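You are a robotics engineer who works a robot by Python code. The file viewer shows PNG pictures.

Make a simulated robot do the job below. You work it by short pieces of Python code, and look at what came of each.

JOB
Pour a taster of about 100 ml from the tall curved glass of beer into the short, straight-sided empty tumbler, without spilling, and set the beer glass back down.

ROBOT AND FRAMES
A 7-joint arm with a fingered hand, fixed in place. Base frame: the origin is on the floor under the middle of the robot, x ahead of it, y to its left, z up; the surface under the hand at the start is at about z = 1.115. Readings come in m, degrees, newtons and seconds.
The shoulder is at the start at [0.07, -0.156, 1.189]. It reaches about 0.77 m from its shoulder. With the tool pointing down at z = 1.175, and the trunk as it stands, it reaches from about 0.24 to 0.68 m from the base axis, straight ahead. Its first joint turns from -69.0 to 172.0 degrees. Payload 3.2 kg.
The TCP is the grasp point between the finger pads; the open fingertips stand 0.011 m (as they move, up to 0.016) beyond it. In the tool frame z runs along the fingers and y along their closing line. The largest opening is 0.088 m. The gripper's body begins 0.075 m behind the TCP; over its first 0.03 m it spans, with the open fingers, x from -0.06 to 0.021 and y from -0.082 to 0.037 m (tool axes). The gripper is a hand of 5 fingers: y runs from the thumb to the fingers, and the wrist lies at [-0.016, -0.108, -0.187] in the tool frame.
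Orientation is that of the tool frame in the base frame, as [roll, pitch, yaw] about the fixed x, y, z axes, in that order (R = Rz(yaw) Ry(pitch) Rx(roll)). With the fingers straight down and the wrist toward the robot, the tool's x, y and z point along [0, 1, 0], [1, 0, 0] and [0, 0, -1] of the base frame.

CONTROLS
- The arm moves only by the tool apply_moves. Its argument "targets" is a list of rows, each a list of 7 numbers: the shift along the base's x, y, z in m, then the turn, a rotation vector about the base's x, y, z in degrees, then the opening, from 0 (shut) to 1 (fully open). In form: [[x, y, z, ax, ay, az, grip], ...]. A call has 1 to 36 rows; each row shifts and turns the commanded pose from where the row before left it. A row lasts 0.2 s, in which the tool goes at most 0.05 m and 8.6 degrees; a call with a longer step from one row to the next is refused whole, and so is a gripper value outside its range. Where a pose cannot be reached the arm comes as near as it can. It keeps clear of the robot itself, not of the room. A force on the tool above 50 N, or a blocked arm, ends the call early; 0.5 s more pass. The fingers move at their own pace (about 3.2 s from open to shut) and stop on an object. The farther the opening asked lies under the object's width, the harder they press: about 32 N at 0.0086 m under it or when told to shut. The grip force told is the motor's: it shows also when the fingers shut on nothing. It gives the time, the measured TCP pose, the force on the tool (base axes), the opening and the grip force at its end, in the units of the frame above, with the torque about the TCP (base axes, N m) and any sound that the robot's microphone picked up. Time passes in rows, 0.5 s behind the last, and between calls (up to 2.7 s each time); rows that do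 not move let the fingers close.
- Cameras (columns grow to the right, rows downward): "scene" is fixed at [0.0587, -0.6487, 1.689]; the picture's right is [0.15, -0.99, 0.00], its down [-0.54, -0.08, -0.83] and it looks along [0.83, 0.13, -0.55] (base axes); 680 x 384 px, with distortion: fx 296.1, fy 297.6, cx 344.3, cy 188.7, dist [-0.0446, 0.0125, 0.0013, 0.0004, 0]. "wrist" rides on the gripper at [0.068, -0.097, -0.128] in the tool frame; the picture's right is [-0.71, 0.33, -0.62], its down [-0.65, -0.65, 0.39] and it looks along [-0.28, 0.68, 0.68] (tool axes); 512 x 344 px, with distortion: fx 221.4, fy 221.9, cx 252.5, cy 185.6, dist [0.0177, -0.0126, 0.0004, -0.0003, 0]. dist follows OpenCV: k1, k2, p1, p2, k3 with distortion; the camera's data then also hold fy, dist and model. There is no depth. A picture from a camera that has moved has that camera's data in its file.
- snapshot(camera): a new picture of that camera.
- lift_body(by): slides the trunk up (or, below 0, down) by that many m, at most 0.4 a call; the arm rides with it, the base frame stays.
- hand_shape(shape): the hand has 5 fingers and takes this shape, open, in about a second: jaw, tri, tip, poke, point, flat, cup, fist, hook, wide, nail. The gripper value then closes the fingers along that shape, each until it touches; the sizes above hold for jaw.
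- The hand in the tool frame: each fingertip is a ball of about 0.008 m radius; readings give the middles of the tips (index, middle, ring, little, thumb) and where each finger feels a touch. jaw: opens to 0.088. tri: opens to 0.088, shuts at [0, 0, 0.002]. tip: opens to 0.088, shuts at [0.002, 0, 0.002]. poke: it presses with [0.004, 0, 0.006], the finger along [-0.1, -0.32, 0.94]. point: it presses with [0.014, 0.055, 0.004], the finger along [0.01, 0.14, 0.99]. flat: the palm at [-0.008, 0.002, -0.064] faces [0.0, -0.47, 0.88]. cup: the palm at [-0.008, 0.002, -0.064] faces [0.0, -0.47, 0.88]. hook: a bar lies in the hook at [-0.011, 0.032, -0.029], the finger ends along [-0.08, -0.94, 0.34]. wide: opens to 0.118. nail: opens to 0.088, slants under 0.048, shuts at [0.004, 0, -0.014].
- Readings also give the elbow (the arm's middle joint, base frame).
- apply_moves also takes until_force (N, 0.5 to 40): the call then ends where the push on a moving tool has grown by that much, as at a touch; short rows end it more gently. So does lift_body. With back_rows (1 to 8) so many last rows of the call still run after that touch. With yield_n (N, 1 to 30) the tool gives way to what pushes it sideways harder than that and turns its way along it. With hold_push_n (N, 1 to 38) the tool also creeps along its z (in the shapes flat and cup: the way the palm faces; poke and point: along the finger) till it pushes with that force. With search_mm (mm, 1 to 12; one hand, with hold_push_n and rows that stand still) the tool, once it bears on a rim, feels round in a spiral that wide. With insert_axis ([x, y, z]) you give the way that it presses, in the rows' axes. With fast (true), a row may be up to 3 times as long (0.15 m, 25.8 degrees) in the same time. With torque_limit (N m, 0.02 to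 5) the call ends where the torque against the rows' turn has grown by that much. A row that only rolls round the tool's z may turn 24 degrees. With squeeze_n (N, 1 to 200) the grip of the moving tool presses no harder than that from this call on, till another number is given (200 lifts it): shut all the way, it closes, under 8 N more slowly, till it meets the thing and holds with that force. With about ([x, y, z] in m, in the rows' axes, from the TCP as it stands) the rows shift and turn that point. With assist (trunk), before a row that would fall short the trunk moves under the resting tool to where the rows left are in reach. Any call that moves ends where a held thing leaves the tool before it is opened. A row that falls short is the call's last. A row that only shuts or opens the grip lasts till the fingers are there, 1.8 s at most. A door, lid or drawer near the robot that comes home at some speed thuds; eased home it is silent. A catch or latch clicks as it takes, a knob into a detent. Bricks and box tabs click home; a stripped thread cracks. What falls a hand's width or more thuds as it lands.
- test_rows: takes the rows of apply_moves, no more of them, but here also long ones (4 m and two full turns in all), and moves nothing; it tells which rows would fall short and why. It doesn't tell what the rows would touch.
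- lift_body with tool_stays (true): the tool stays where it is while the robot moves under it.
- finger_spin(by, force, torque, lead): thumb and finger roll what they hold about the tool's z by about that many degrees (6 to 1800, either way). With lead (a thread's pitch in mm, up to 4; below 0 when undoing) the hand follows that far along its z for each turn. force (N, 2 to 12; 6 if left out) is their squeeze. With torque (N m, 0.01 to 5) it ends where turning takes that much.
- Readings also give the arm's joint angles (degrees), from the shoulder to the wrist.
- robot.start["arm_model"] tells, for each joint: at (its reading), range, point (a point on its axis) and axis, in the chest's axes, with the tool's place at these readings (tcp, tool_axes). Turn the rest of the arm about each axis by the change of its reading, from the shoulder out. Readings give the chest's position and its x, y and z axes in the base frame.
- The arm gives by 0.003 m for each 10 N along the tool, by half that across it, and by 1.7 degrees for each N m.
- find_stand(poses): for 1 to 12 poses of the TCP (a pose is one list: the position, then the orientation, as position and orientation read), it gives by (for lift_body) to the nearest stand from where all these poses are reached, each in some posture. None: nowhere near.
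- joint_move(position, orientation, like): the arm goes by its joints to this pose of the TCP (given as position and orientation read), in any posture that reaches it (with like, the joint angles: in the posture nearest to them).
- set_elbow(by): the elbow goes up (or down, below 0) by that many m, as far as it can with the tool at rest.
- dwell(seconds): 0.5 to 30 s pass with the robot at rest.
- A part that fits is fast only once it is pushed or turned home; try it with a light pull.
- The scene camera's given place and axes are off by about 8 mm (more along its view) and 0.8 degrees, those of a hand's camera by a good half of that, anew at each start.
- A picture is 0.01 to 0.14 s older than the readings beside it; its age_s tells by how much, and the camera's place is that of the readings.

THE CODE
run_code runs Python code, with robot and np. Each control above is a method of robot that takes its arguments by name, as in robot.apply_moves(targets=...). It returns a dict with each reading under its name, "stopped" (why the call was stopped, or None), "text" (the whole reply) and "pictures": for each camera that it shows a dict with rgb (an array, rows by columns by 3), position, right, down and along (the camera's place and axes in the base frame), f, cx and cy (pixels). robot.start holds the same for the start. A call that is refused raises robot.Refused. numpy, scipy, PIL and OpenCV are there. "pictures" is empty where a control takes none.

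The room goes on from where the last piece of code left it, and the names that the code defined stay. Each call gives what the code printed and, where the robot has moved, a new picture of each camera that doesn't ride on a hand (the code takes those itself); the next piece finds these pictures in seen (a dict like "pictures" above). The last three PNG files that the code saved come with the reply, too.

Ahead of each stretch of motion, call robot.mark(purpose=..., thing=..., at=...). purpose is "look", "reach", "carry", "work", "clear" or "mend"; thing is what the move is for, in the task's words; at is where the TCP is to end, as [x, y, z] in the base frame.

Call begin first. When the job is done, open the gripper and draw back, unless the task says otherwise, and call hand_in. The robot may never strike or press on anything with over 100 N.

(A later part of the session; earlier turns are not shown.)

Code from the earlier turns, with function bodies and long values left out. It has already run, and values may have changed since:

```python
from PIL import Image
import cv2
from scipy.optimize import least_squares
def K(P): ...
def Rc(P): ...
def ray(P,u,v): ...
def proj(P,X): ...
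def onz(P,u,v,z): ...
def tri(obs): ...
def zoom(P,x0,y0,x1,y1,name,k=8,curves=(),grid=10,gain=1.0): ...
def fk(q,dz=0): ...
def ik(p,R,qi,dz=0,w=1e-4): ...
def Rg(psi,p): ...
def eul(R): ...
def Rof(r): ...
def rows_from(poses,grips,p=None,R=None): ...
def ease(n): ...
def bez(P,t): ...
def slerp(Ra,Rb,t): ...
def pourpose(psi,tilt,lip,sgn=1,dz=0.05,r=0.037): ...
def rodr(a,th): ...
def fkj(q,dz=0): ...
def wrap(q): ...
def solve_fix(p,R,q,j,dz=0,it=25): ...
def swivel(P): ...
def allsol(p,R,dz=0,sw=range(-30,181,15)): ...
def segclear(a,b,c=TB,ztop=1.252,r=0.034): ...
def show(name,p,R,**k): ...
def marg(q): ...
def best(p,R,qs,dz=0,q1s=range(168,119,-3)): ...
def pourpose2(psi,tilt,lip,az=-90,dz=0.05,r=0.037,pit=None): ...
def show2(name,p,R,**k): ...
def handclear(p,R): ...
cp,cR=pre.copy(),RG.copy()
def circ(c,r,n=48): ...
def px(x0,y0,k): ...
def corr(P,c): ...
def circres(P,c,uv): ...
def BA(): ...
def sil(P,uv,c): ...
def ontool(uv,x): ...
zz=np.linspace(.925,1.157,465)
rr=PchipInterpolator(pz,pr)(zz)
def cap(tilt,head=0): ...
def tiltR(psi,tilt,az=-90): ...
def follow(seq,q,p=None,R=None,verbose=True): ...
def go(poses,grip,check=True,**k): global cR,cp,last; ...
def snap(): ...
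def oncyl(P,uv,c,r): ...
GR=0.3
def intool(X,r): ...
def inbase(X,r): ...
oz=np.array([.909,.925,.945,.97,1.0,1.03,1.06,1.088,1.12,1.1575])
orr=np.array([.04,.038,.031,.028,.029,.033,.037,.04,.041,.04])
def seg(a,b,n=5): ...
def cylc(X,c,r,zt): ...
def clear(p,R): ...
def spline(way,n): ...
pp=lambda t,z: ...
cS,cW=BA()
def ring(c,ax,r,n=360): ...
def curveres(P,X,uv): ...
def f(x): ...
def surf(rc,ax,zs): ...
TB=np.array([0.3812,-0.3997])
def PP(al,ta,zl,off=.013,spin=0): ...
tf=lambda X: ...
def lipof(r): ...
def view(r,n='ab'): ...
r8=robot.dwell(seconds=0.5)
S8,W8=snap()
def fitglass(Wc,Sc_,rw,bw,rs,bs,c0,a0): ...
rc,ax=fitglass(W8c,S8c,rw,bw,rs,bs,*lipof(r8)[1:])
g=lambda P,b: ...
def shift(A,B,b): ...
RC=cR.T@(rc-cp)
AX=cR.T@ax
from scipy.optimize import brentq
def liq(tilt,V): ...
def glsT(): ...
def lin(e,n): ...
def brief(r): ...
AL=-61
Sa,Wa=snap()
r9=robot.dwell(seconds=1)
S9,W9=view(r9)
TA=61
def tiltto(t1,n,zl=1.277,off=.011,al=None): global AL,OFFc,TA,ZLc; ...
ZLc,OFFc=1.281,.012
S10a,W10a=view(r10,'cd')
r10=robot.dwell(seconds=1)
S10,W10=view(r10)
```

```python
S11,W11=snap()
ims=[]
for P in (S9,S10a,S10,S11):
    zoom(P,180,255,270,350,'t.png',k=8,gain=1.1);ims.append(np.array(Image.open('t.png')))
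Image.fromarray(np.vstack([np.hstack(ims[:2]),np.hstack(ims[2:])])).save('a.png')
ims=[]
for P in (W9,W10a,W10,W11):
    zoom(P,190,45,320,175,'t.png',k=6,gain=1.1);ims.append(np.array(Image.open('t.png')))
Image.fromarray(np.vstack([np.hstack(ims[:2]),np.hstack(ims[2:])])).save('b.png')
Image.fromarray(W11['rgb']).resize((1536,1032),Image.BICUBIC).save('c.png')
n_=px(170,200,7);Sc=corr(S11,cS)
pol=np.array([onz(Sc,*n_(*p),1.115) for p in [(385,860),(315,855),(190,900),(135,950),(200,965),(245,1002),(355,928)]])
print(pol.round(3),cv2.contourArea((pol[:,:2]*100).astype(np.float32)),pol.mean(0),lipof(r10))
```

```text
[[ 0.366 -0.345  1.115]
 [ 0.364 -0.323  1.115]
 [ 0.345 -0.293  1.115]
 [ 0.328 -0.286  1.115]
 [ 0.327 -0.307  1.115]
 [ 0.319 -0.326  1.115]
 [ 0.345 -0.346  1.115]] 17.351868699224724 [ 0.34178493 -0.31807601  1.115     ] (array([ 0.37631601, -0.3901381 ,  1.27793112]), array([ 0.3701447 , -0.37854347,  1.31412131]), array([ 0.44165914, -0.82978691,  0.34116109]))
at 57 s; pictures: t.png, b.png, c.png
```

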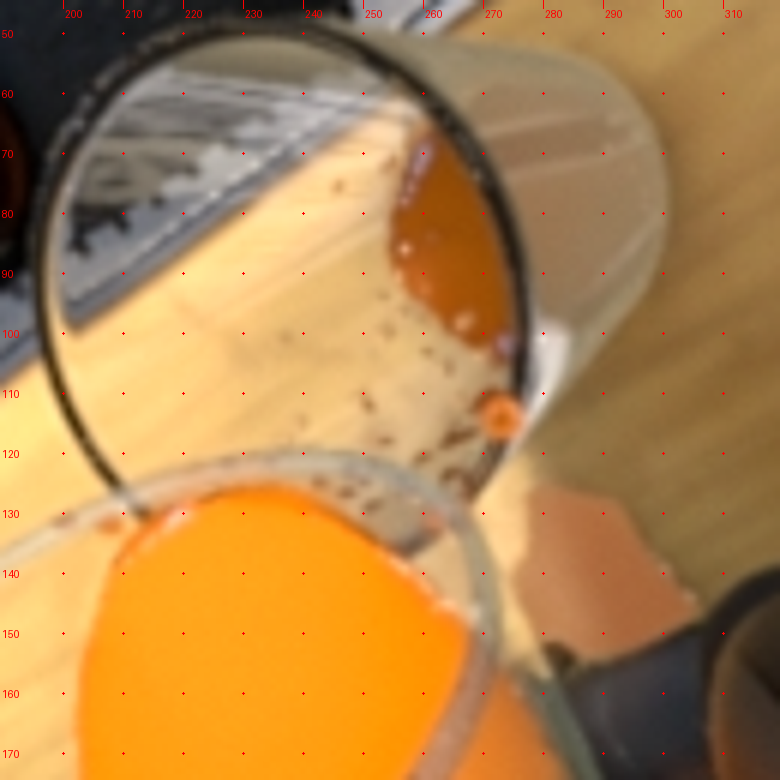

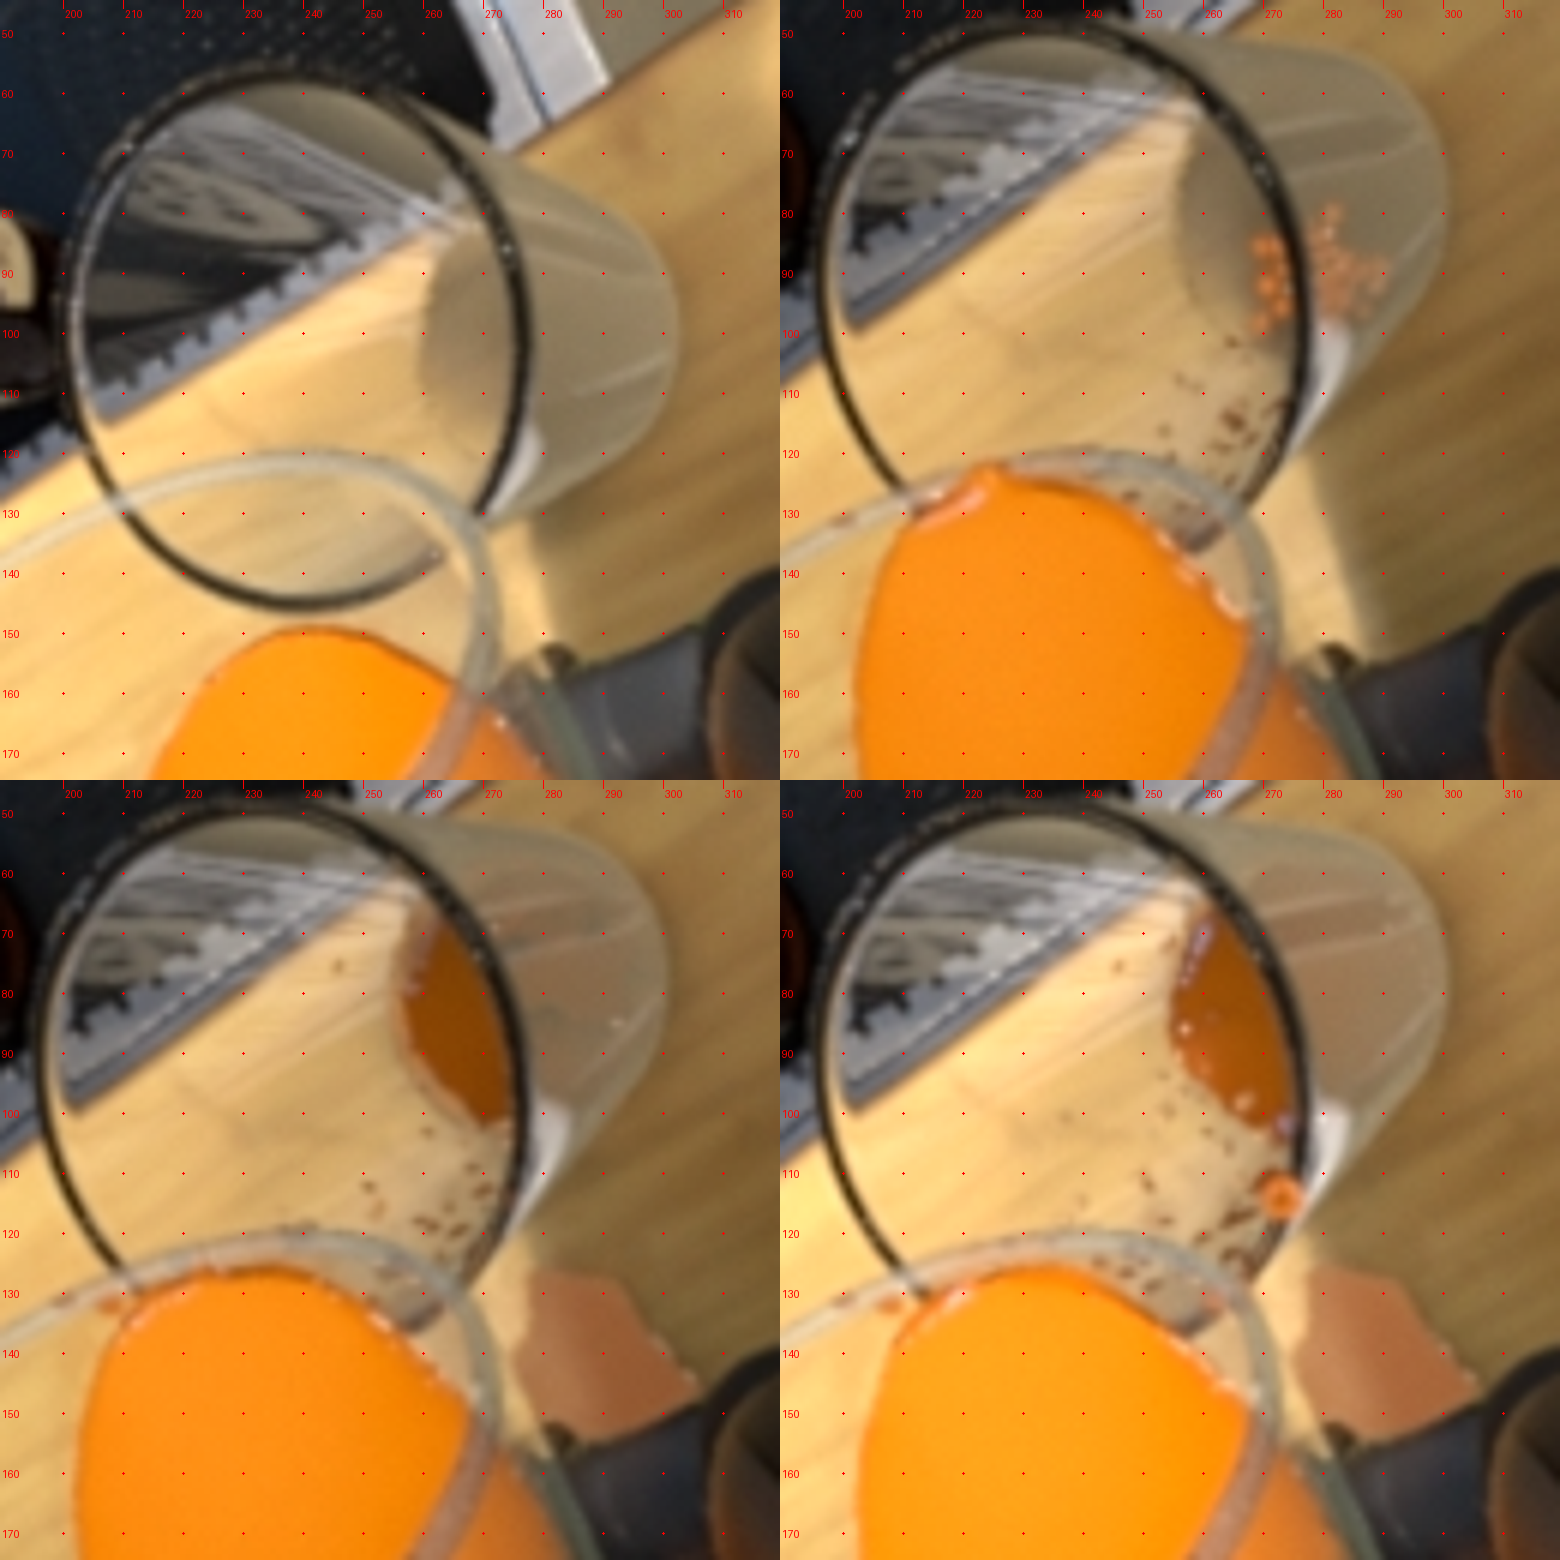

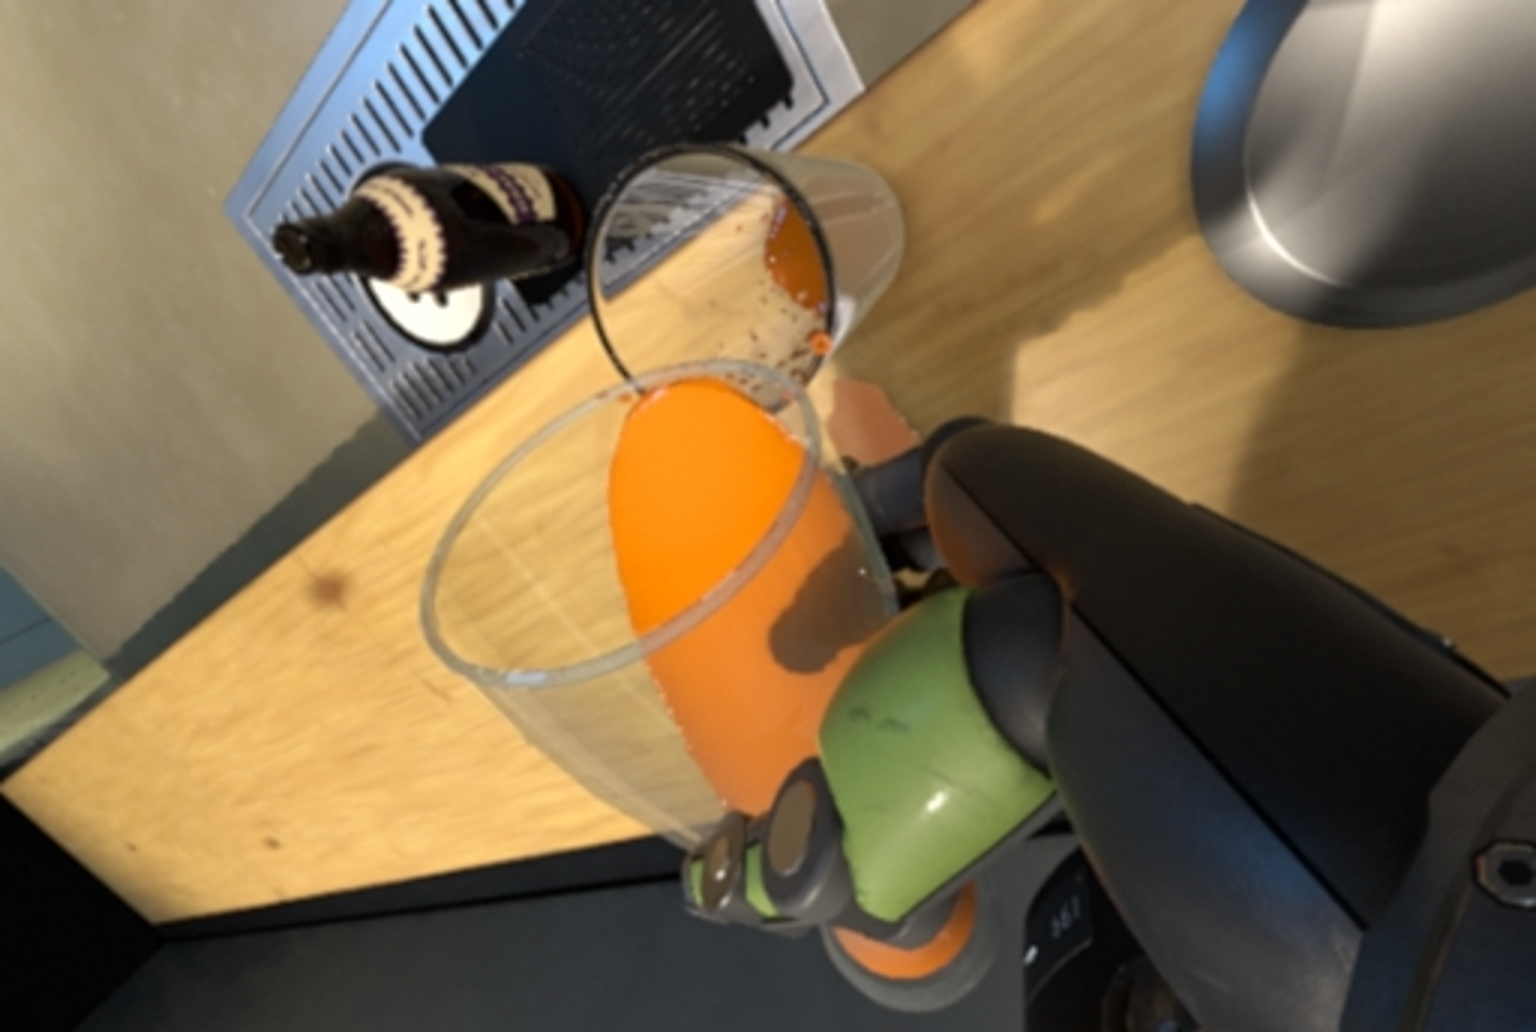

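```python
S12,W12=snap()
Wc=corr(W12,cW)
def ontool2(P,r,uv,x):
    o=intool(P['position'],r);d=Rof(r).T@ray(P,*uv);return o+d*(x-o[0])/d[0]
for uv,x in [((282,152),.021),((284,160),.021),((296,155),.019),((307,149),.02),((318,139),.022),((330,140),.022)]:
    X=ontool2(Wc,r10,uv,x);B=inbase(X,r10);print(X.round(3),B.round(3),round(np.linalg.norm(B[:2]-TB),3))
print(inbase(r10['fingertips'],r10).round(3))
for sp in (-2,-8,-14):
  for off in (.003,-.003,-.008):
    print(sp,off,[[clear(*PP(-64,t,zl,off,sp))[:2].tolist() for t in (70,75)] for zl in (1.274,1.278,1.283)])
for al in (-62,-66):
  for sp in (-2,-8,-14):
    ex=[PP(al,t,1.278,-.004,spin=sp) for t in (69,73,76,78,73,66)]+[PP(al,60,1.30,.01,spin=sp)]
    print(al,sp,robot.test_rows(targets=rows_from(ex,GR))['text'].split('\n')[0][:120],follow(ex,r10['joint angles'],verbose=False)[[2,-1]].round(0).tolist())
ims=[]
for P in (S10a,S10,S11,S12):
    zoom(P,180,255,270,350,'a.png',k=8,gain=1.1);ims.append(np.array(Image.open('a.png')))
Image.fromarray(np.vstack([np.hstack(ims[:2]),np.hstack(ims[2:])])).save('a.png')
zoom(Wc,190,45,320,175,'b.png',k=9,curves=[circ(np.r_[TB,1.115],.03),circ(np.r_[TB,1.135],.028)])
```

```text
[ 0.021  0.039 -0.04 ] [ 0.336 -0.377  1.266] 0.05
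[ 0.021  0.024 -0.047] [ 0.332 -0.38   1.282] 0.053
[ 0.019  0.025 -0.055] [ 0.326 -0.385  1.282] 0.057
[ 0.02   0.021 -0.065] [ 0.321 -0.393  1.287] 0.061
[ 0.022  0.02  -0.074] [ 0.317 -0.402  1.29 ] 0.064
[ 0.022  0.01  -0.083] [ 0.312 -0.407  1.301] 0.07
[[ 0.351 -0.343  1.249]
 [ 0.336 -0.328  1.25 ]
 [ 0.32  -0.32   1.248]
 [ 0.297 -0.319  1.256]
 [ 0.33  -0.31   1.332]]
-2 0.003 [[[0.006, 0.005], [0.009, 0.007]], [[0.009, 0.006], [0.013, 0.008]], [[0.014, 0.006], [0.017, 0.009]]]
-2 -0.003 [[[0.004, 0.0], [0.007, 0.002]], [[0.008, 0.0], [0.011, 0.002]], [[0.012, 0.001], [0.016, 0.004]]]
-2 -0.008 [[[0.002, -0.004], [0.006, -0.003]], [[0.006, -0.004], [0.01, -0.002]], [[0.011, -0.004], [0.014, -0.0]]]
-8 0.003 [[[0.006, 0.008], [0.009, 0.01]], [[0.009, 0.009], [0.013, 0.011]], [[0.014, 0.009], [0.017, 0.012]]]
-8 -0.003 [[[0.004, 0.003], [0.007, 0.005]], [[0.008, 0.003], [0.011, 0.005]], [[0.012, 0.004], [0.016, 0.007]]]
-8 -0.008 [[[0.002, -0.001], [0.006, 0.001]], [[0.006, -0.001], [0.01, 0.001]], [[0.011, -0.001], [0.014, 0.003]]]
-14 0.003 [[[0.006, 0.012], [0.009, 0.013]], [[0.009, 0.012], [0.012, 0.014]], [[0.014, 0.012], [0.017, 0.015]]]
-14 -0.003 [[[0.004, 0.006], [0.007, 0.008]], [[0.008, 0.006], [0.011, 0.008]], [[0.012, 0.007], [0.016, 0.01]]]
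-14 -0.008 [[[0.002, 0.002], [0.005, 0.004]], [[0.006, 0.002], [0.009, 0.004]], [[0.011, 0.003], [0.014, 0.006]]]
-62 -2 every row is in reach [[161.0, -1.0, -77.0, 91.0, 56.0, -115.0, 54.0], [167.0, -13.0, -77.0, 102.0, 54.0, -104.0, 44.0]]
-62 -8 every row is in reach [[161.0, -3.0, -76.0, 88.0, 52.0, -114.0, 58.0], [168.0, -15.0, -75.0, 101.0, 50.0, -102.0, 49.0]]
-62 -14 every row is in reach [[160.0, -4.0, -76.0, 86.0, 50.0, -115.0, 61.0], [166.0, -17.0, -76.0, 100.0, 48.0, -102.0, 53.0]]
-66 -2 every row is in reach [[161.0, -4.0, -77.0, 94.0, 58.0, -113.0, 56.0], [164.0, -16.0, -79.0, 104.0, 57.0, -104.0, 46.0]]
-66 -8 every row is in reach [[160.0, -6.0, -78.0, 91.0, 55.0, -114.0, 59.0], [165.0, -18.0, -78.0, 103.0, 53.0, -102.0, 51.0]]
-66 -14 every row is in reach [[158.0, -7.0, -79.0, 89.0, 53.0, -114.0, 63.0], [163.0, -20.0, -79.0, 101.0, 51.0, -102.0, 55.0]]
at 60 s; pictures: scene, a.png, b.png
```

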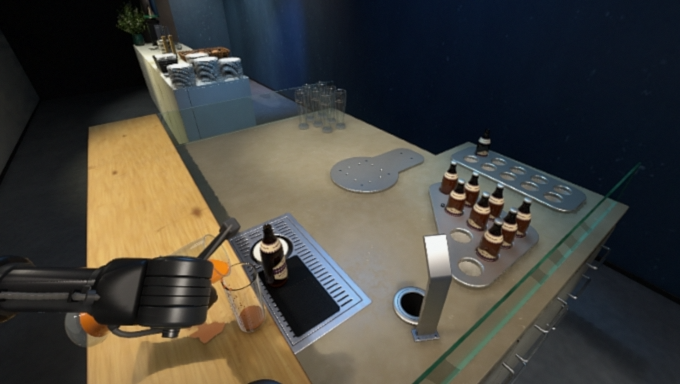

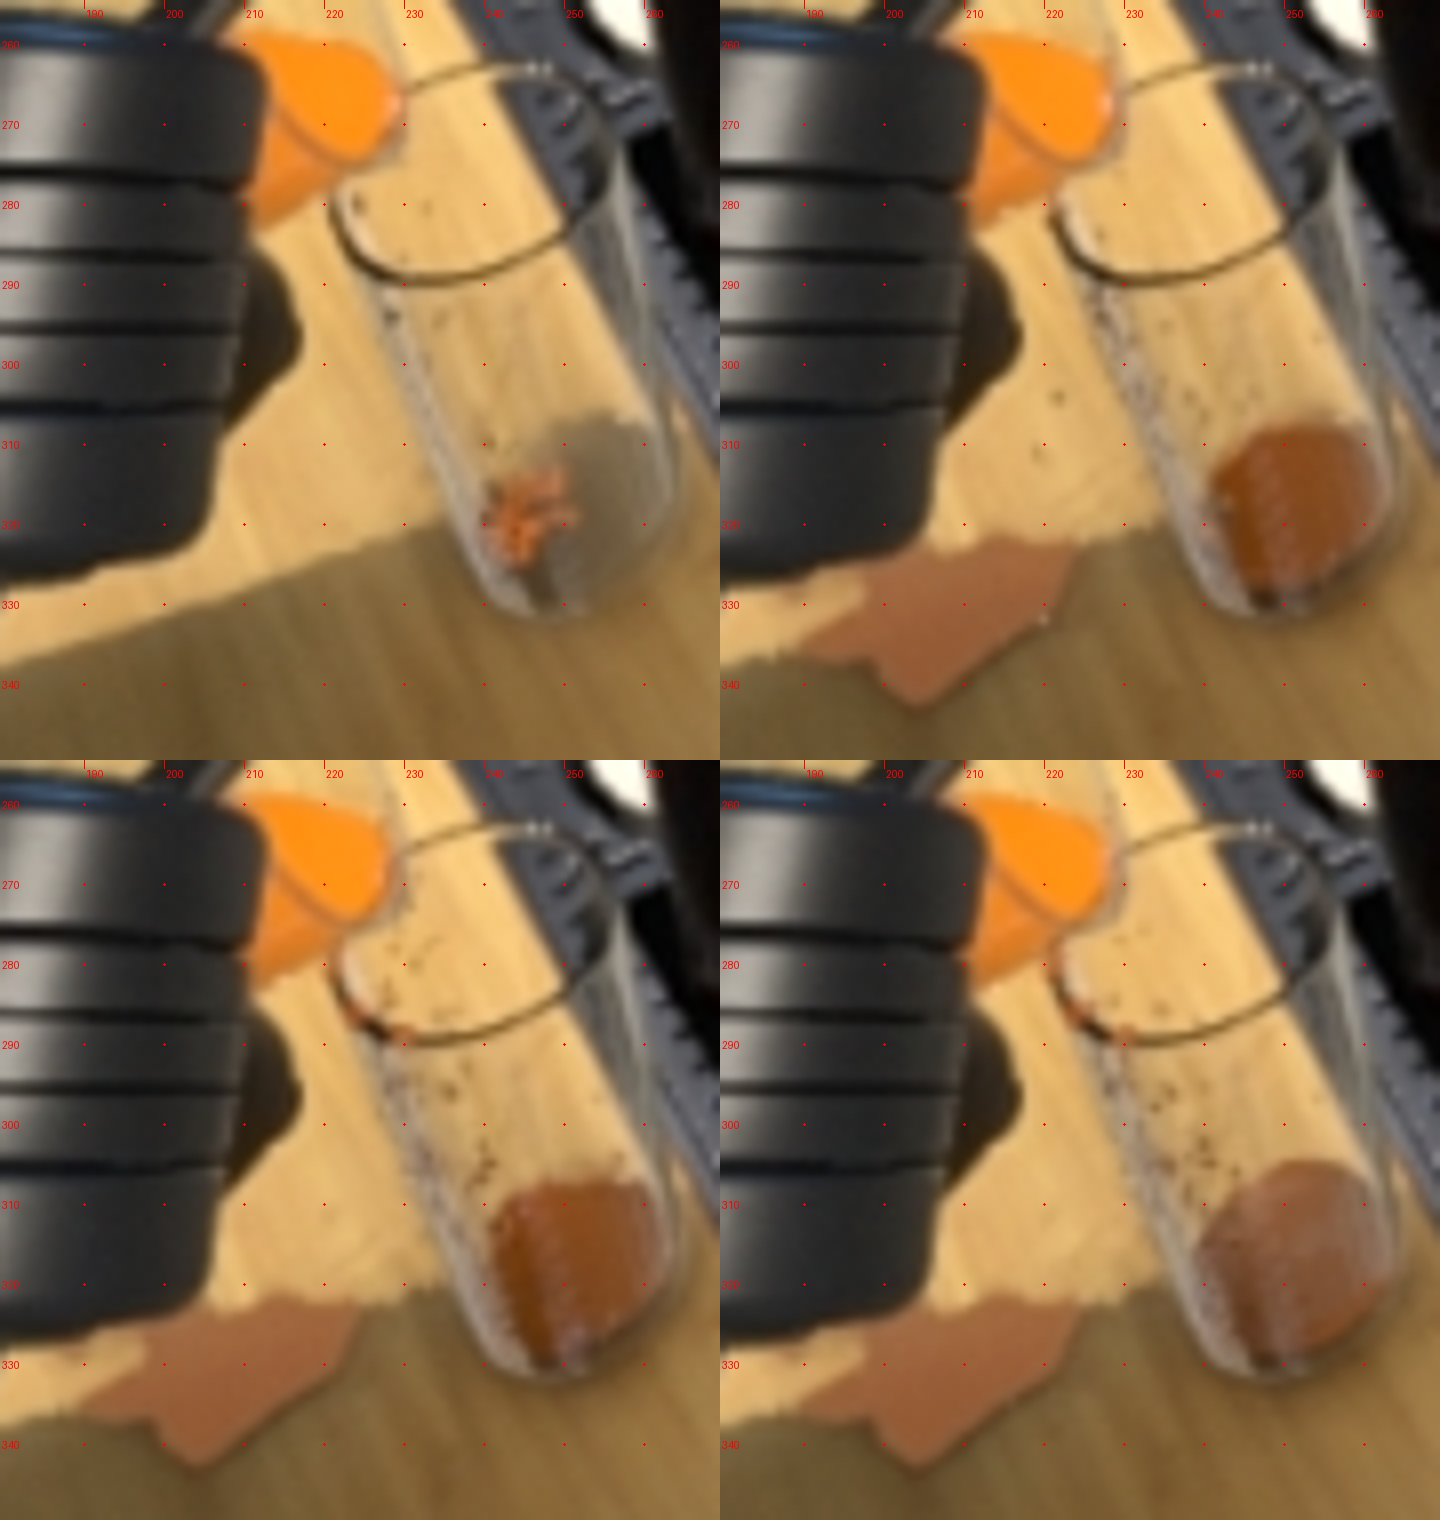

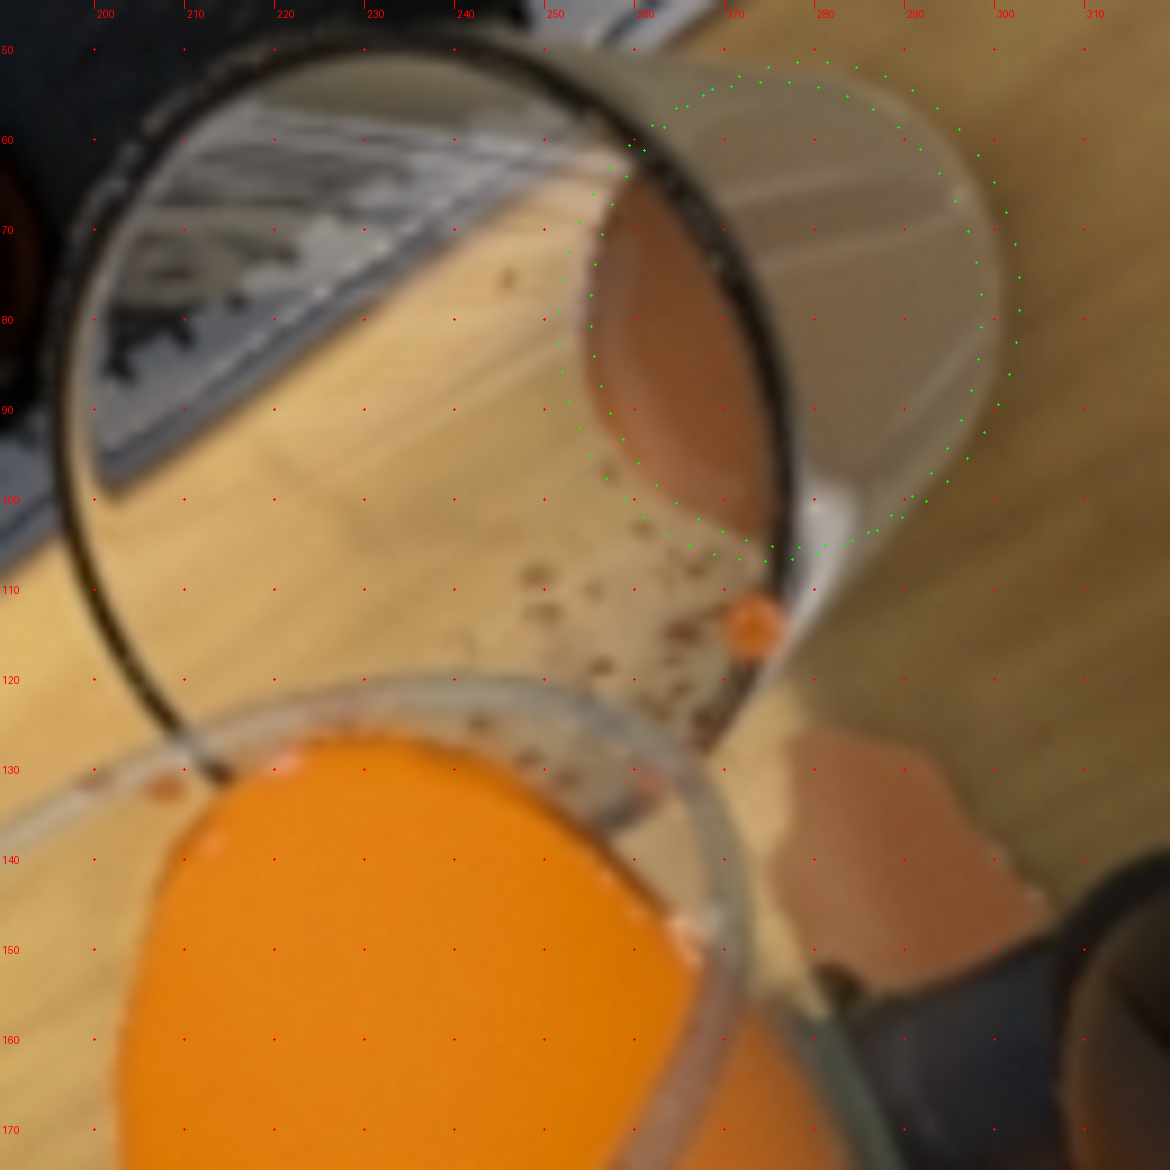

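```python
robot.mark(purpose='mend',thing='tall curved glass of beer',at=[float(x) for x in PP(-64,69,1.276,-.003,-10)[0].round(3)])
ST=np.array([AL,TA,ZLc,OFFc,-2.])
def to(st,n,**k):
    global ST
    st=np.array(st,float);r=go([PP(*(ST+(st-ST)*t)) for t in ease(n)],GR,**k);ST=st;return r
r13=to([-64,69,1.277,-.003,-10],12);brief(r13);print(r13['force'],r13['touch'],r13['joint angles'])
S13,W13=view(r13)
print(shift(W8,W13,(135,185,215,240)),lipof(r13))
def dif(A,B,b,k=10):
    d=A['rgb'][b[1]:b[3],b[0]:b[2]].astype(float);e=B['rgb'][b[1]:b[3],b[0]:b[2]].astype(float);d*=np.median(e/np.maximum(d,1))
    return cv2.resize(np.clip(128+3*(d-e),0,255).astype(np.uint8),None,fx=k,fy=k,interpolation=cv2.INTER_CUBIC)
b=(195,260,245,340)
Image.fromarray(np.hstack([dif(P,S12,b) for P in (S10a,S10,S11)])).save('c.png')
```

```text
62.6 gap 0.0594 tips [[0.0119, 0.0478, -0.0012], [-0.0089, 0.0439, 0.0028], [-0.0267, 0.0433, 0.0], [-0.0447, 0.0349, -0.0133], [-0.0127, -0.0406, 0.0002]] tq [-0.51, -0.27, 0.02] None
[0.6, -0.3, -7.6] [[0.0127, 0.0381, -0.0183], [-0.0088, 0.0398, 0.003], [-0.0262, 0.0387, 0.0035], None, [-0.0116, -0.0362, -0.0028]] [160.2, -10.4, -78.6, 96.1, 53.5, -108.8, 53.5]
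[0.18 0.47] (array([ 0.38243884, -0.40255626,  1.27746781]), array([ 0.37639068, -0.39022793,  1.3134356 ]), array([ 0.41147389, -0.83873231,  0.35667541]))
at 63 s; pictures: scene, a.png, b.png, c.png
```

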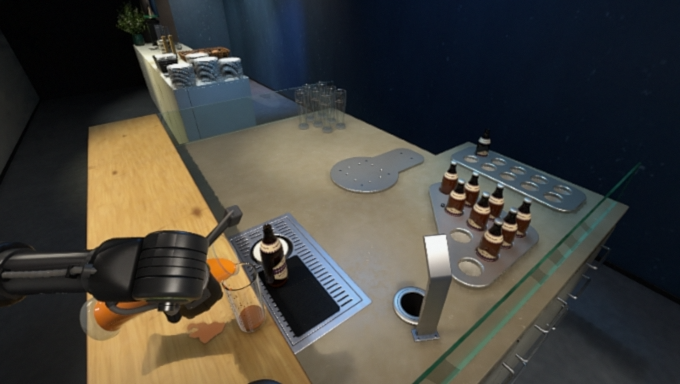

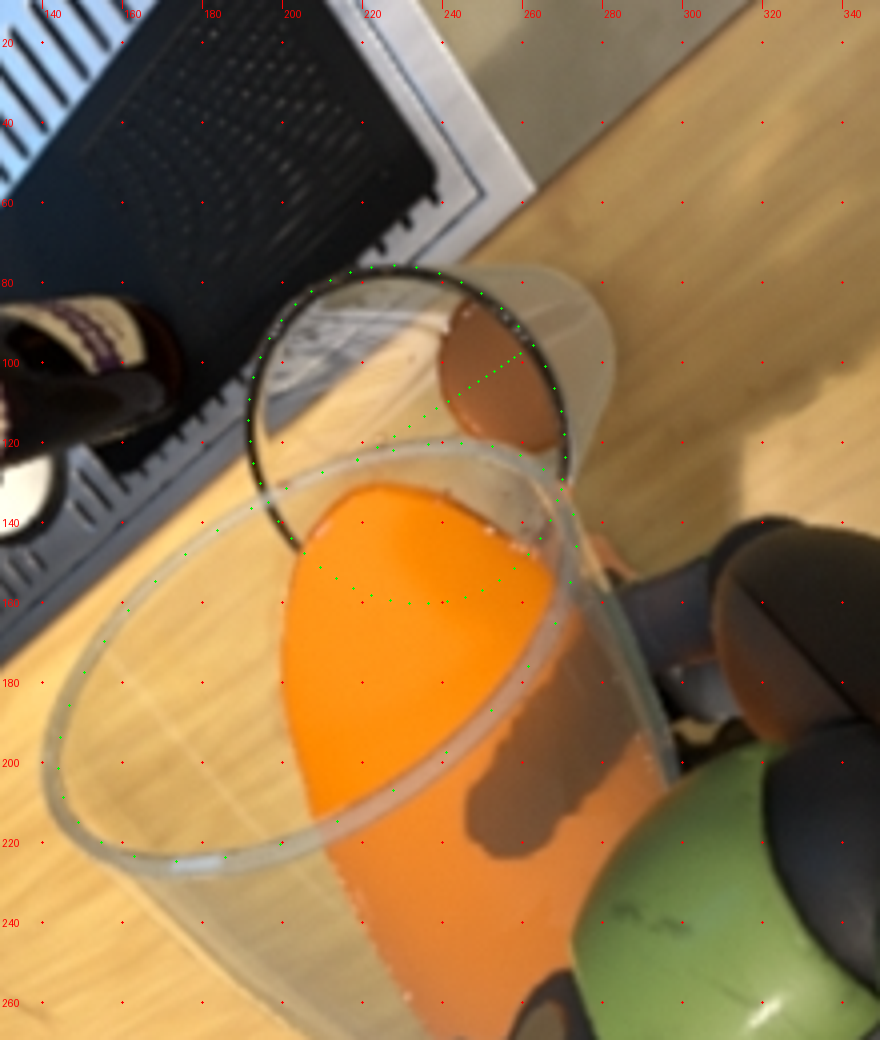

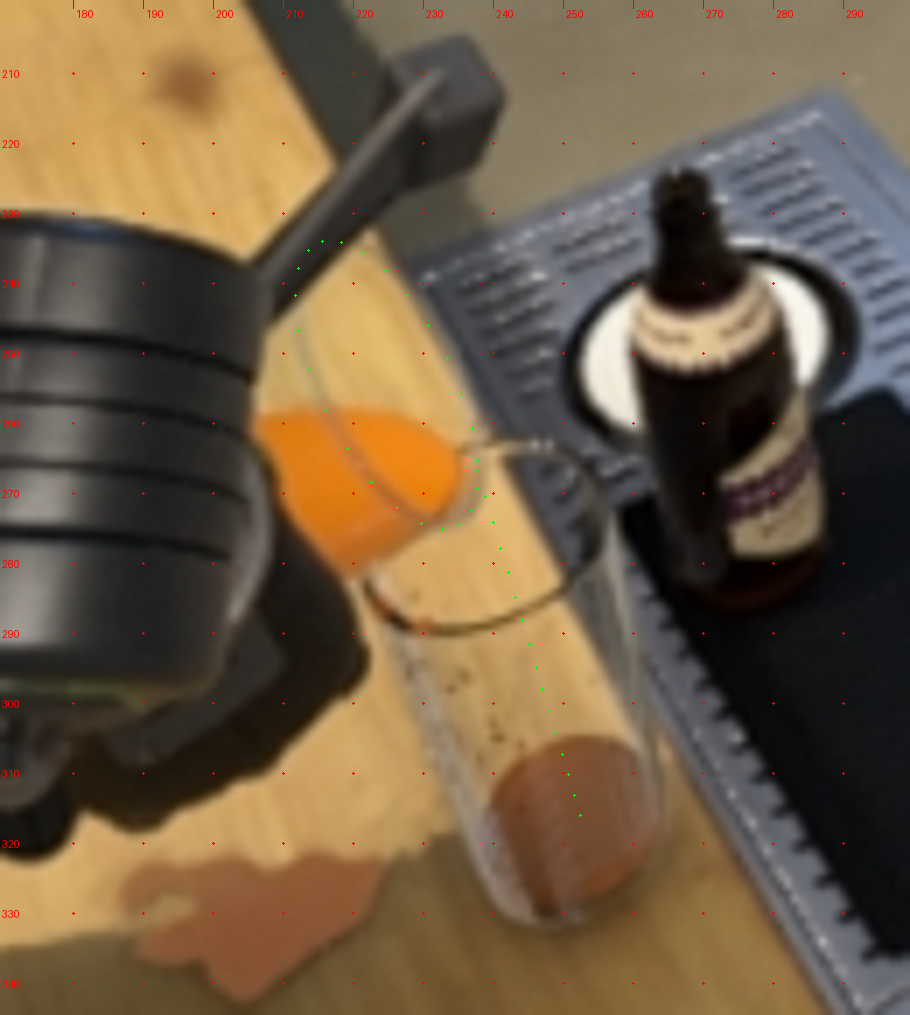

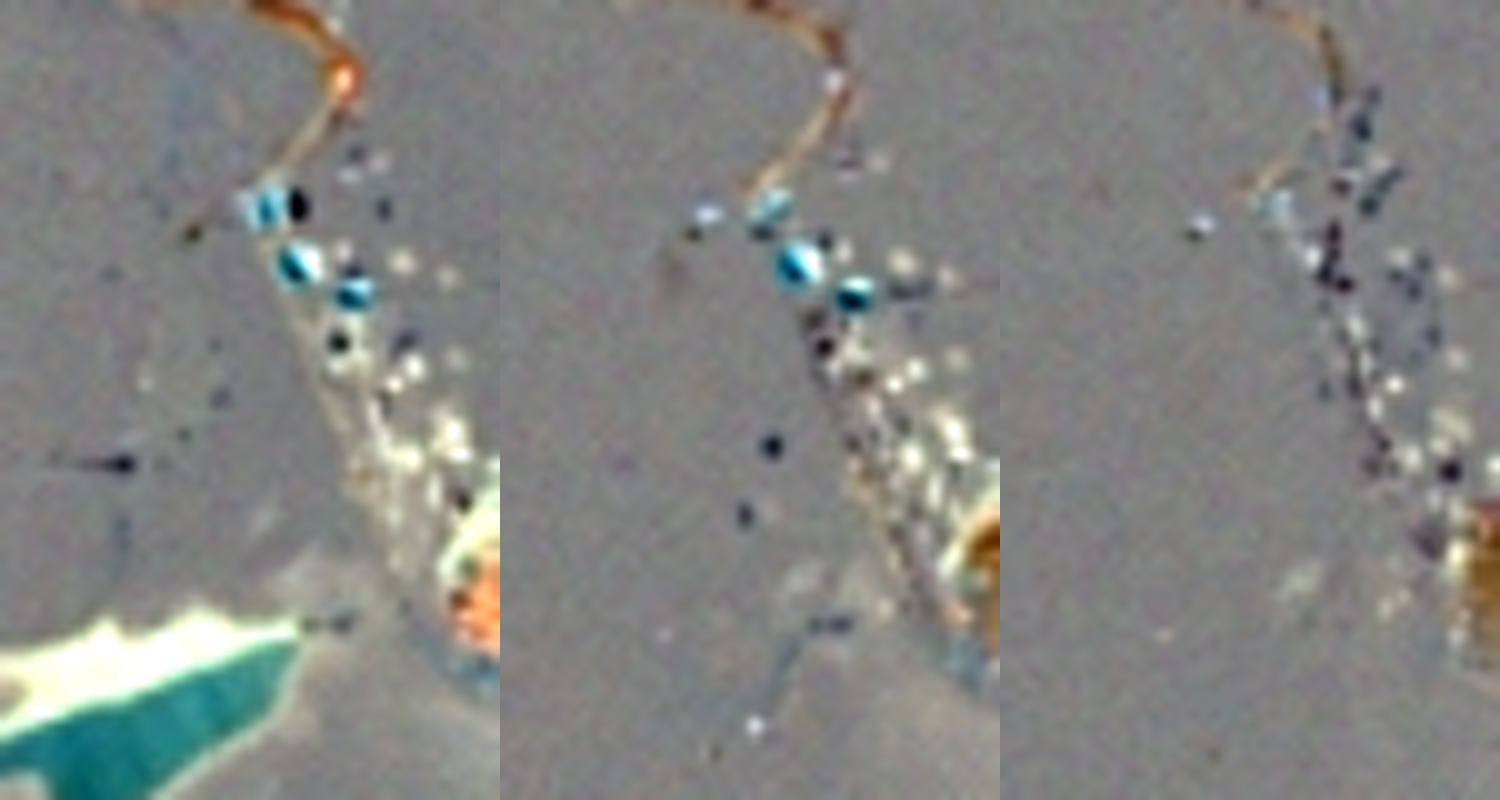

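```python
L10=lipof(r10)[0];d10=np.array([np.cos(np.radians(-62)),np.sin(np.radians(-62)),0]);h10=np.cross([0,0,1],d10)
for uv in [(221.7,304.2),(219,311),(231,272),(231.5,279.5),(228,285)]:
    d=ray(Sc,*uv);o=Sc['position']
    print(uv,[(lat,round(float((X-L10)@d10),3),round(float(X[2]),3)) for lat in(-.01,0,.01) for X in [o+d*((L10+lat*h10-o)@h10)/(d@h10)]])
S14,W14=snap()
def enh(P,b,k=14,lo=30,hi=220):
    Q=dict(P);Q['rgb']=np.clip((P['rgb'].astype(float)-lo)*255/(hi-lo),0,255).astype(np.uint8);zoom(Q,*b,'a.png',k=k,grid=5);return np.array(Image.open('a.png'))
b=(228,296,270,338);A=np.hstack([enh(P,b,12) for P in (S9,S10,S14)])
B=np.hstack([enh(W9,(250,70,310,130),12),enh(W14,(230,70,290,130),12)])
Image.fromarray(A).save('a.png');Image.fromarray(B).save('b.png')
```

```text
(221.7, 304.2) [(-0.01, -0.031, 1.201), (0, -0.034, 1.189), (0.01, -0.037, 1.176)]
(219, 311) [(-0.01, -0.04, 1.184), (0, -0.043, 1.171), (0.01, -0.046, 1.158)]
(231, 272) [(-0.01, 0.002, 1.278), (0, 0.0, 1.268), (0.01, -0.002, 1.258)]
(231.5, 279.5) [(-0.01, -0.001, 1.26), (0, -0.003, 1.249), (0.01, -0.005, 1.238)]
(228, 285) [(-0.01, -0.01, 1.248), (0, -0.012, 1.237), (0.01, -0.014, 1.226)]
at 65 s; pictures: a.png, b.png
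```

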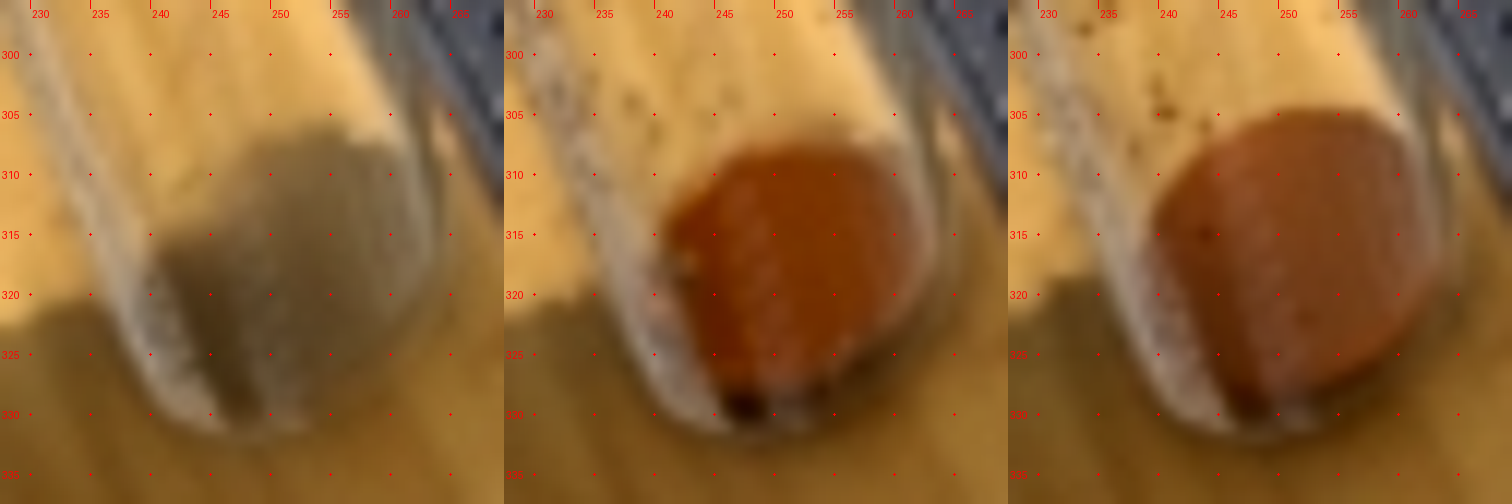

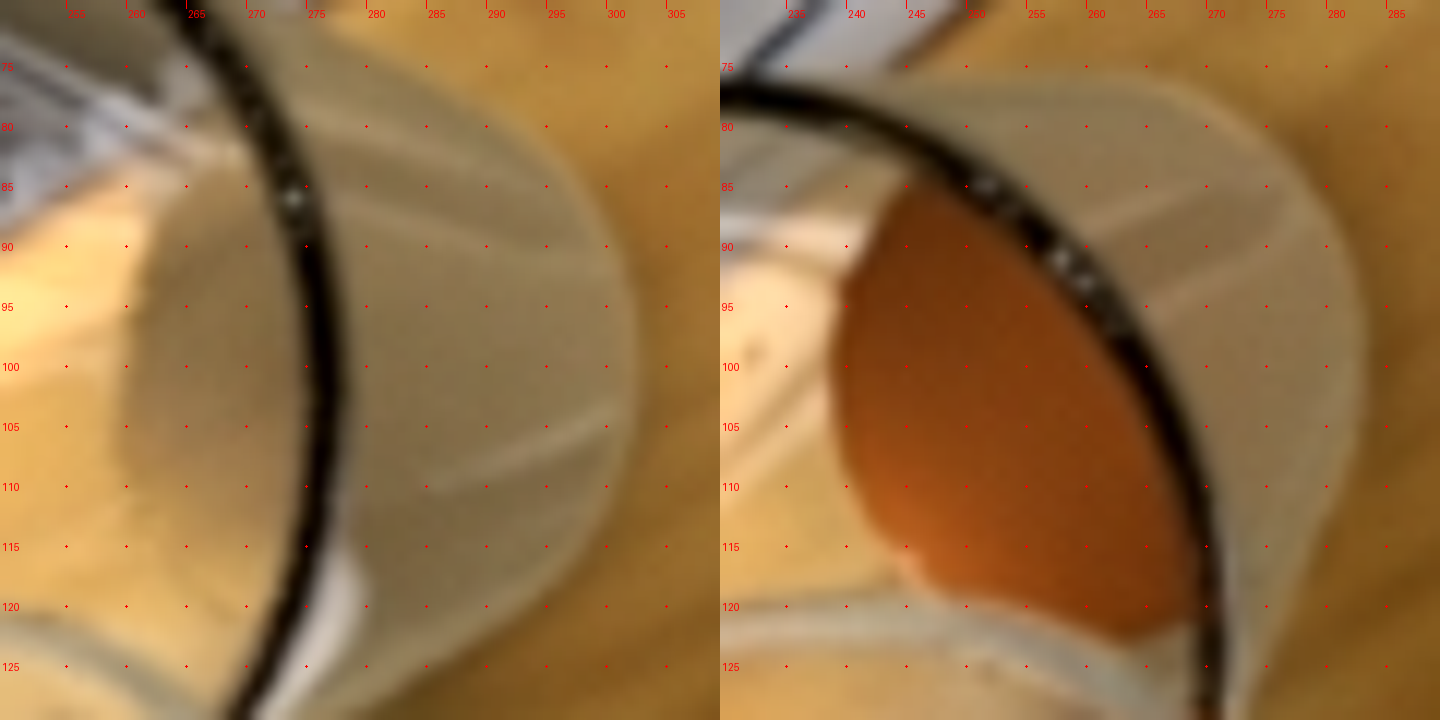

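```python
o_=px(228,296,12);p_=px(250,70,12);q_=px(230,70,12)
def fitlevel(obs,z0=1.13,r=None):
    f=lambda x:np.concatenate([circres(P,np.r_[TB,x[0],x[1] if r is None else r],uv) for P,uv in obs])
    s=least_squares(f,[z0,.027]);return s.x.round(4),s.fun.round(1)
W9c,W14c=corr(W9,cW),corr(W14,cW)
oS=(Sc,[o_(*p) for p in [(165,250),(240,170),(310,130),(400,140)]]);oW=(W9c,[p_(*p) for p in [(200,165),(145,235),(120,330),(113,440),(140,530)]])
print('floor',fitlevel([oS]),fitlevel([oW]),fitlevel([oS],r=.0265),fitlevel([oW],r=.0265))
oS=(Sc,[o_(p[0]-1008,p[1]) for p in [(1150,230),(1175,172),(1235,130),(1310,107),(1370,110),(1410,140)]]);oW=(W14c,[q_(p[0]-720,p[1]) for p in [(905,178),(865,235),(835,310),(830,400),(850,490),(890,550),(940,600),(1125,645)]])
print('level',fitlevel([oS]),fitlevel([oW]),fitlevel([oS],r=.027),fitlevel([oW],r=.027))
oS=(Sc,[o_(p[0]-1008,p[1]) for p in [(1440,270),(1410,340),(1360,385),(1290,405),(1240,400)]]);print('near edge',fitlevel([oS]),fitlevel([oS],r=.0265))
oS=(Sc,[o_(*p) for p in [(150,395),(190,430),(240,438),(310,425)]]);oW=(W9c,[p_(*p) for p in [(560,160),(615,240),(638,340),(625,460),(570,570),(470,655)]]);print('outer base',fitlevel([oS]),fitlevel([oW]))
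print('wall',[sil(Sc,o_(*p),TB) for p in [(12,0),(55,150),(100,280),(140,380),(420,0),(445,120),(452,200)]])
for sp in (-10,-13,-16):
  for off in (-.003,-.007,-.010):
    print(sp,off,[[clear(*PP(-64,t,zl,off,sp))[:2].tolist() for t in (70,74.5)] for zl in (1.272,1.275,1.277)])
for al in (-62,-64):
    ex=[PP(al,t,1.276,-.009,spin=-14) for t in (70,73,76,73,66)]+[PP(al+2,60,1.30,.005,spin=-8)]
    print(al,robot.test_rows(targets=rows_from(ex,GR))['text'].split('\n')[0][:120],follow(ex,r13['joint angles'],verbose=False)[[2,-1]].round(0).tolist())
```

```text
floor (array([1.1116, 0.0323]), array([-1.7, -0.4,  1.1,  0.9])) (array([1.1197, 0.0281]), array([-0.2,  0.1, -0.5,  0.1,  0.5])) (array([1.1206, 0.027 ]), array([-1.4, -0.8,  0.8,  1.5])) (array([1.1248, 0.027 ]), array([ 0.1,  0.1, -0.6, -0. ,  0.5]))
level (array([1.1316, 0.0254]), array([-0.7,  0.1, -0.1,  0. ,  0.5,  0.2])) (array([1.1397, 0.0251]), array([-0.2, -0.4, -0.2, -0.2,  0.1, -0.1,  0.2,  0.8])) (array([1.129, 0.027]), array([-0.9,  0.2,  0. ,  0.2,  0.4, -0.1])) (array([1.1323, 0.027 ]), array([-1. , -0.8, -0.3, -0. ,  0.5,  0.3,  0.4,  0.3]))
near edge (array([1.1192, 0.0247]), array([ 0.1,  0.3,  0.4, -0.2, -0.6])) (array([1.1224, 0.027 ]), array([-0.3,  0.3,  0.5, -0. , -0.7]))
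outer base (array([1.1176, 0.0288]), array([-0.2,  0.3,  0.1, -0.2])) (array([1.1279, 0.0306]), array([-0.9, -0.1,  0.1,  0.3,  0.4,  0.3]))
wall [(1.215, 0.0271), (1.178, 0.0285), (1.142, 0.0287), (1.111, 0.028), (1.179, 0.0325), (1.146, 0.0317), (1.124, 0.0295)]
-10 -0.003 [[[0.002, 0.004], [0.004, 0.006]], [[0.005, 0.004], [0.007, 0.006]], [[0.007, 0.004], [0.009, 0.006]]]
-10 -0.007 [[[0.001, 0.001], [0.004, 0.002]], [[0.003, 0.001], [0.006, 0.002]], [[0.005, 0.001], [0.008, 0.003]]]
-10 -0.01 [[[0.0, -0.002], [0.003, -0.0]], [[0.003, -0.002], [0.006, -0.0]], [[0.005, -0.002], [0.008, -0.0]]]
-13 -0.003 [[[0.002, 0.006], [0.004, 0.007]], [[0.005, 0.006], [0.007, 0.007]], [[0.007, 0.006], [0.009, 0.008]]]
-13 -0.007 [[[0.001, 0.002], [0.004, 0.004]], [[0.003, 0.002], [0.006, 0.004]], [[0.005, 0.002], [0.008, 0.004]]]
-13 -0.01 [[[0.0, -0.0], [0.003, 0.001]], [[0.003, -0.0], [0.006, 0.001]], [[0.005, -0.0], [0.008, 0.002]]]
-16 -0.003 [[[0.002, 0.007], [0.004, 0.009]], [[0.005, 0.007], [0.007, 0.009]], [[0.007, 0.007], [0.009, 0.009]]]
-16 -0.007 [[[0.001, 0.004], [0.004, 0.005]], [[0.003, 0.004], [0.006, 0.005]], [[0.005, 0.004], [0.008, 0.006]]]
-16 -0.01 [[[0.0, 0.002], [0.003, 0.003]], [[0.003, 0.002], [0.006, 0.003]], [[0.005, 0.002], [0.008, 0.003]]]
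-62 every row is in reach [[160.0, -3.0, -76.0, 85.0, 50.0, -114.0, 61.0], [166.0, -13.0, -77.0, 99.0, 51.0, -104.0, 46.0]]
-64 every row is in reach [[158.0, -5.0, -78.0, 87.0, 52.0, -115.0, 61.0], [163.0, -15.0, -79.0, 100.0, 54.0, -105.0, 47.0]]
at 65 s; pictures: scene
```

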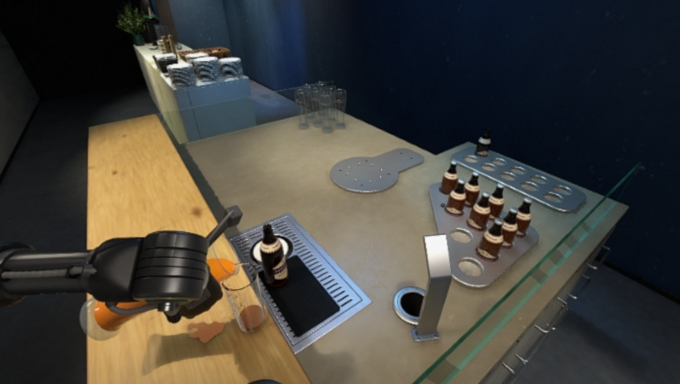

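```python
robot.mark(purpose='work',thing='tall curved glass of beer',at=[float(x) for x in PP(-64,74.2,1.275,-.007,-13)[0].round(3)])
def puddle(P):
    a=cv2.GaussianBlur(P['rgb'].astype(np.float32),(0,0),.7);q=a[...,0]/np.maximum(a[...,1],1);ref=np.median(q[350:360,215:240])
    return int(((q[319:350,170:235]>ref*1.14)&(a[319:350,170:235,0]>90)).sum())
print([puddle(P) for P in (S9,S10,S11,S12,S13,S14)])
def ramp(st,n):
    global ST
    st=np.array(st,float);r=go([PP(*(ST+(st-ST)*t)) for t in np.arange(1,n+1)/n],GR,check=False);ST=st;return r
LOG=[]
def log(r):
    S_,W_=snap();LOG.append((r,S_,W_));L,c,a=lipof(r)
    print(r['time_s'],'tilt',round(np.degrees(np.arccos(a[2])),2),'lip',(L-np.r_[TB,1.2545]).round(4),'puddle',puddle(S_),'thumb',r['fingertips'][4],r['force'])
def sheet(items):
    A=[];B=[]
    for r,S_,W_ in items:
        zoom(S_,185,255,270,350,'a.png',k=6,gain=1.1,grid=0);A.append(np.array(Image.open('a.png')))
        zoom(W_,170,55,290,165,'a.png',k=4,gain=1.1,grid=0);B.append(cv2.resize(np.array(Image.open('a.png')),(510,468)))
    Image.fromarray(np.vstack([np.hstack(A),np.hstack(B)])).save('a.png')
log(to([-64,69.8,1.276,-.007,-13],8))
log(ramp([-64,70.2,1.276,-.007,-13],10))
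log(ramp([-64,70.55,1.276,-.007,-13],10))
sheet(LOG[-3:])
```

```text
[0, 332, 324, 319, 397, 403]
66.9 tilt 69.78 lip [ 0.0031 -0.0074  0.0225] puddle 418 thumb [-0.0127, -0.0406, 0.0002] [0.2, -0.4, -7.9]
69.4 tilt 70.37 lip [ 0.0028 -0.0059  0.0229] puddle 418 thumb [-0.0127, -0.0406, 0.0002] [-0.9, -0.4, -8.2]
71.8 tilt 70.32 lip [ 0.0021 -0.0067  0.0231] puddle 410 thumb [-0.0127, -0.0406, 0.0002] [0.9, -0.5, -7.0]
at 72 s; pictures: scene, a.png
```

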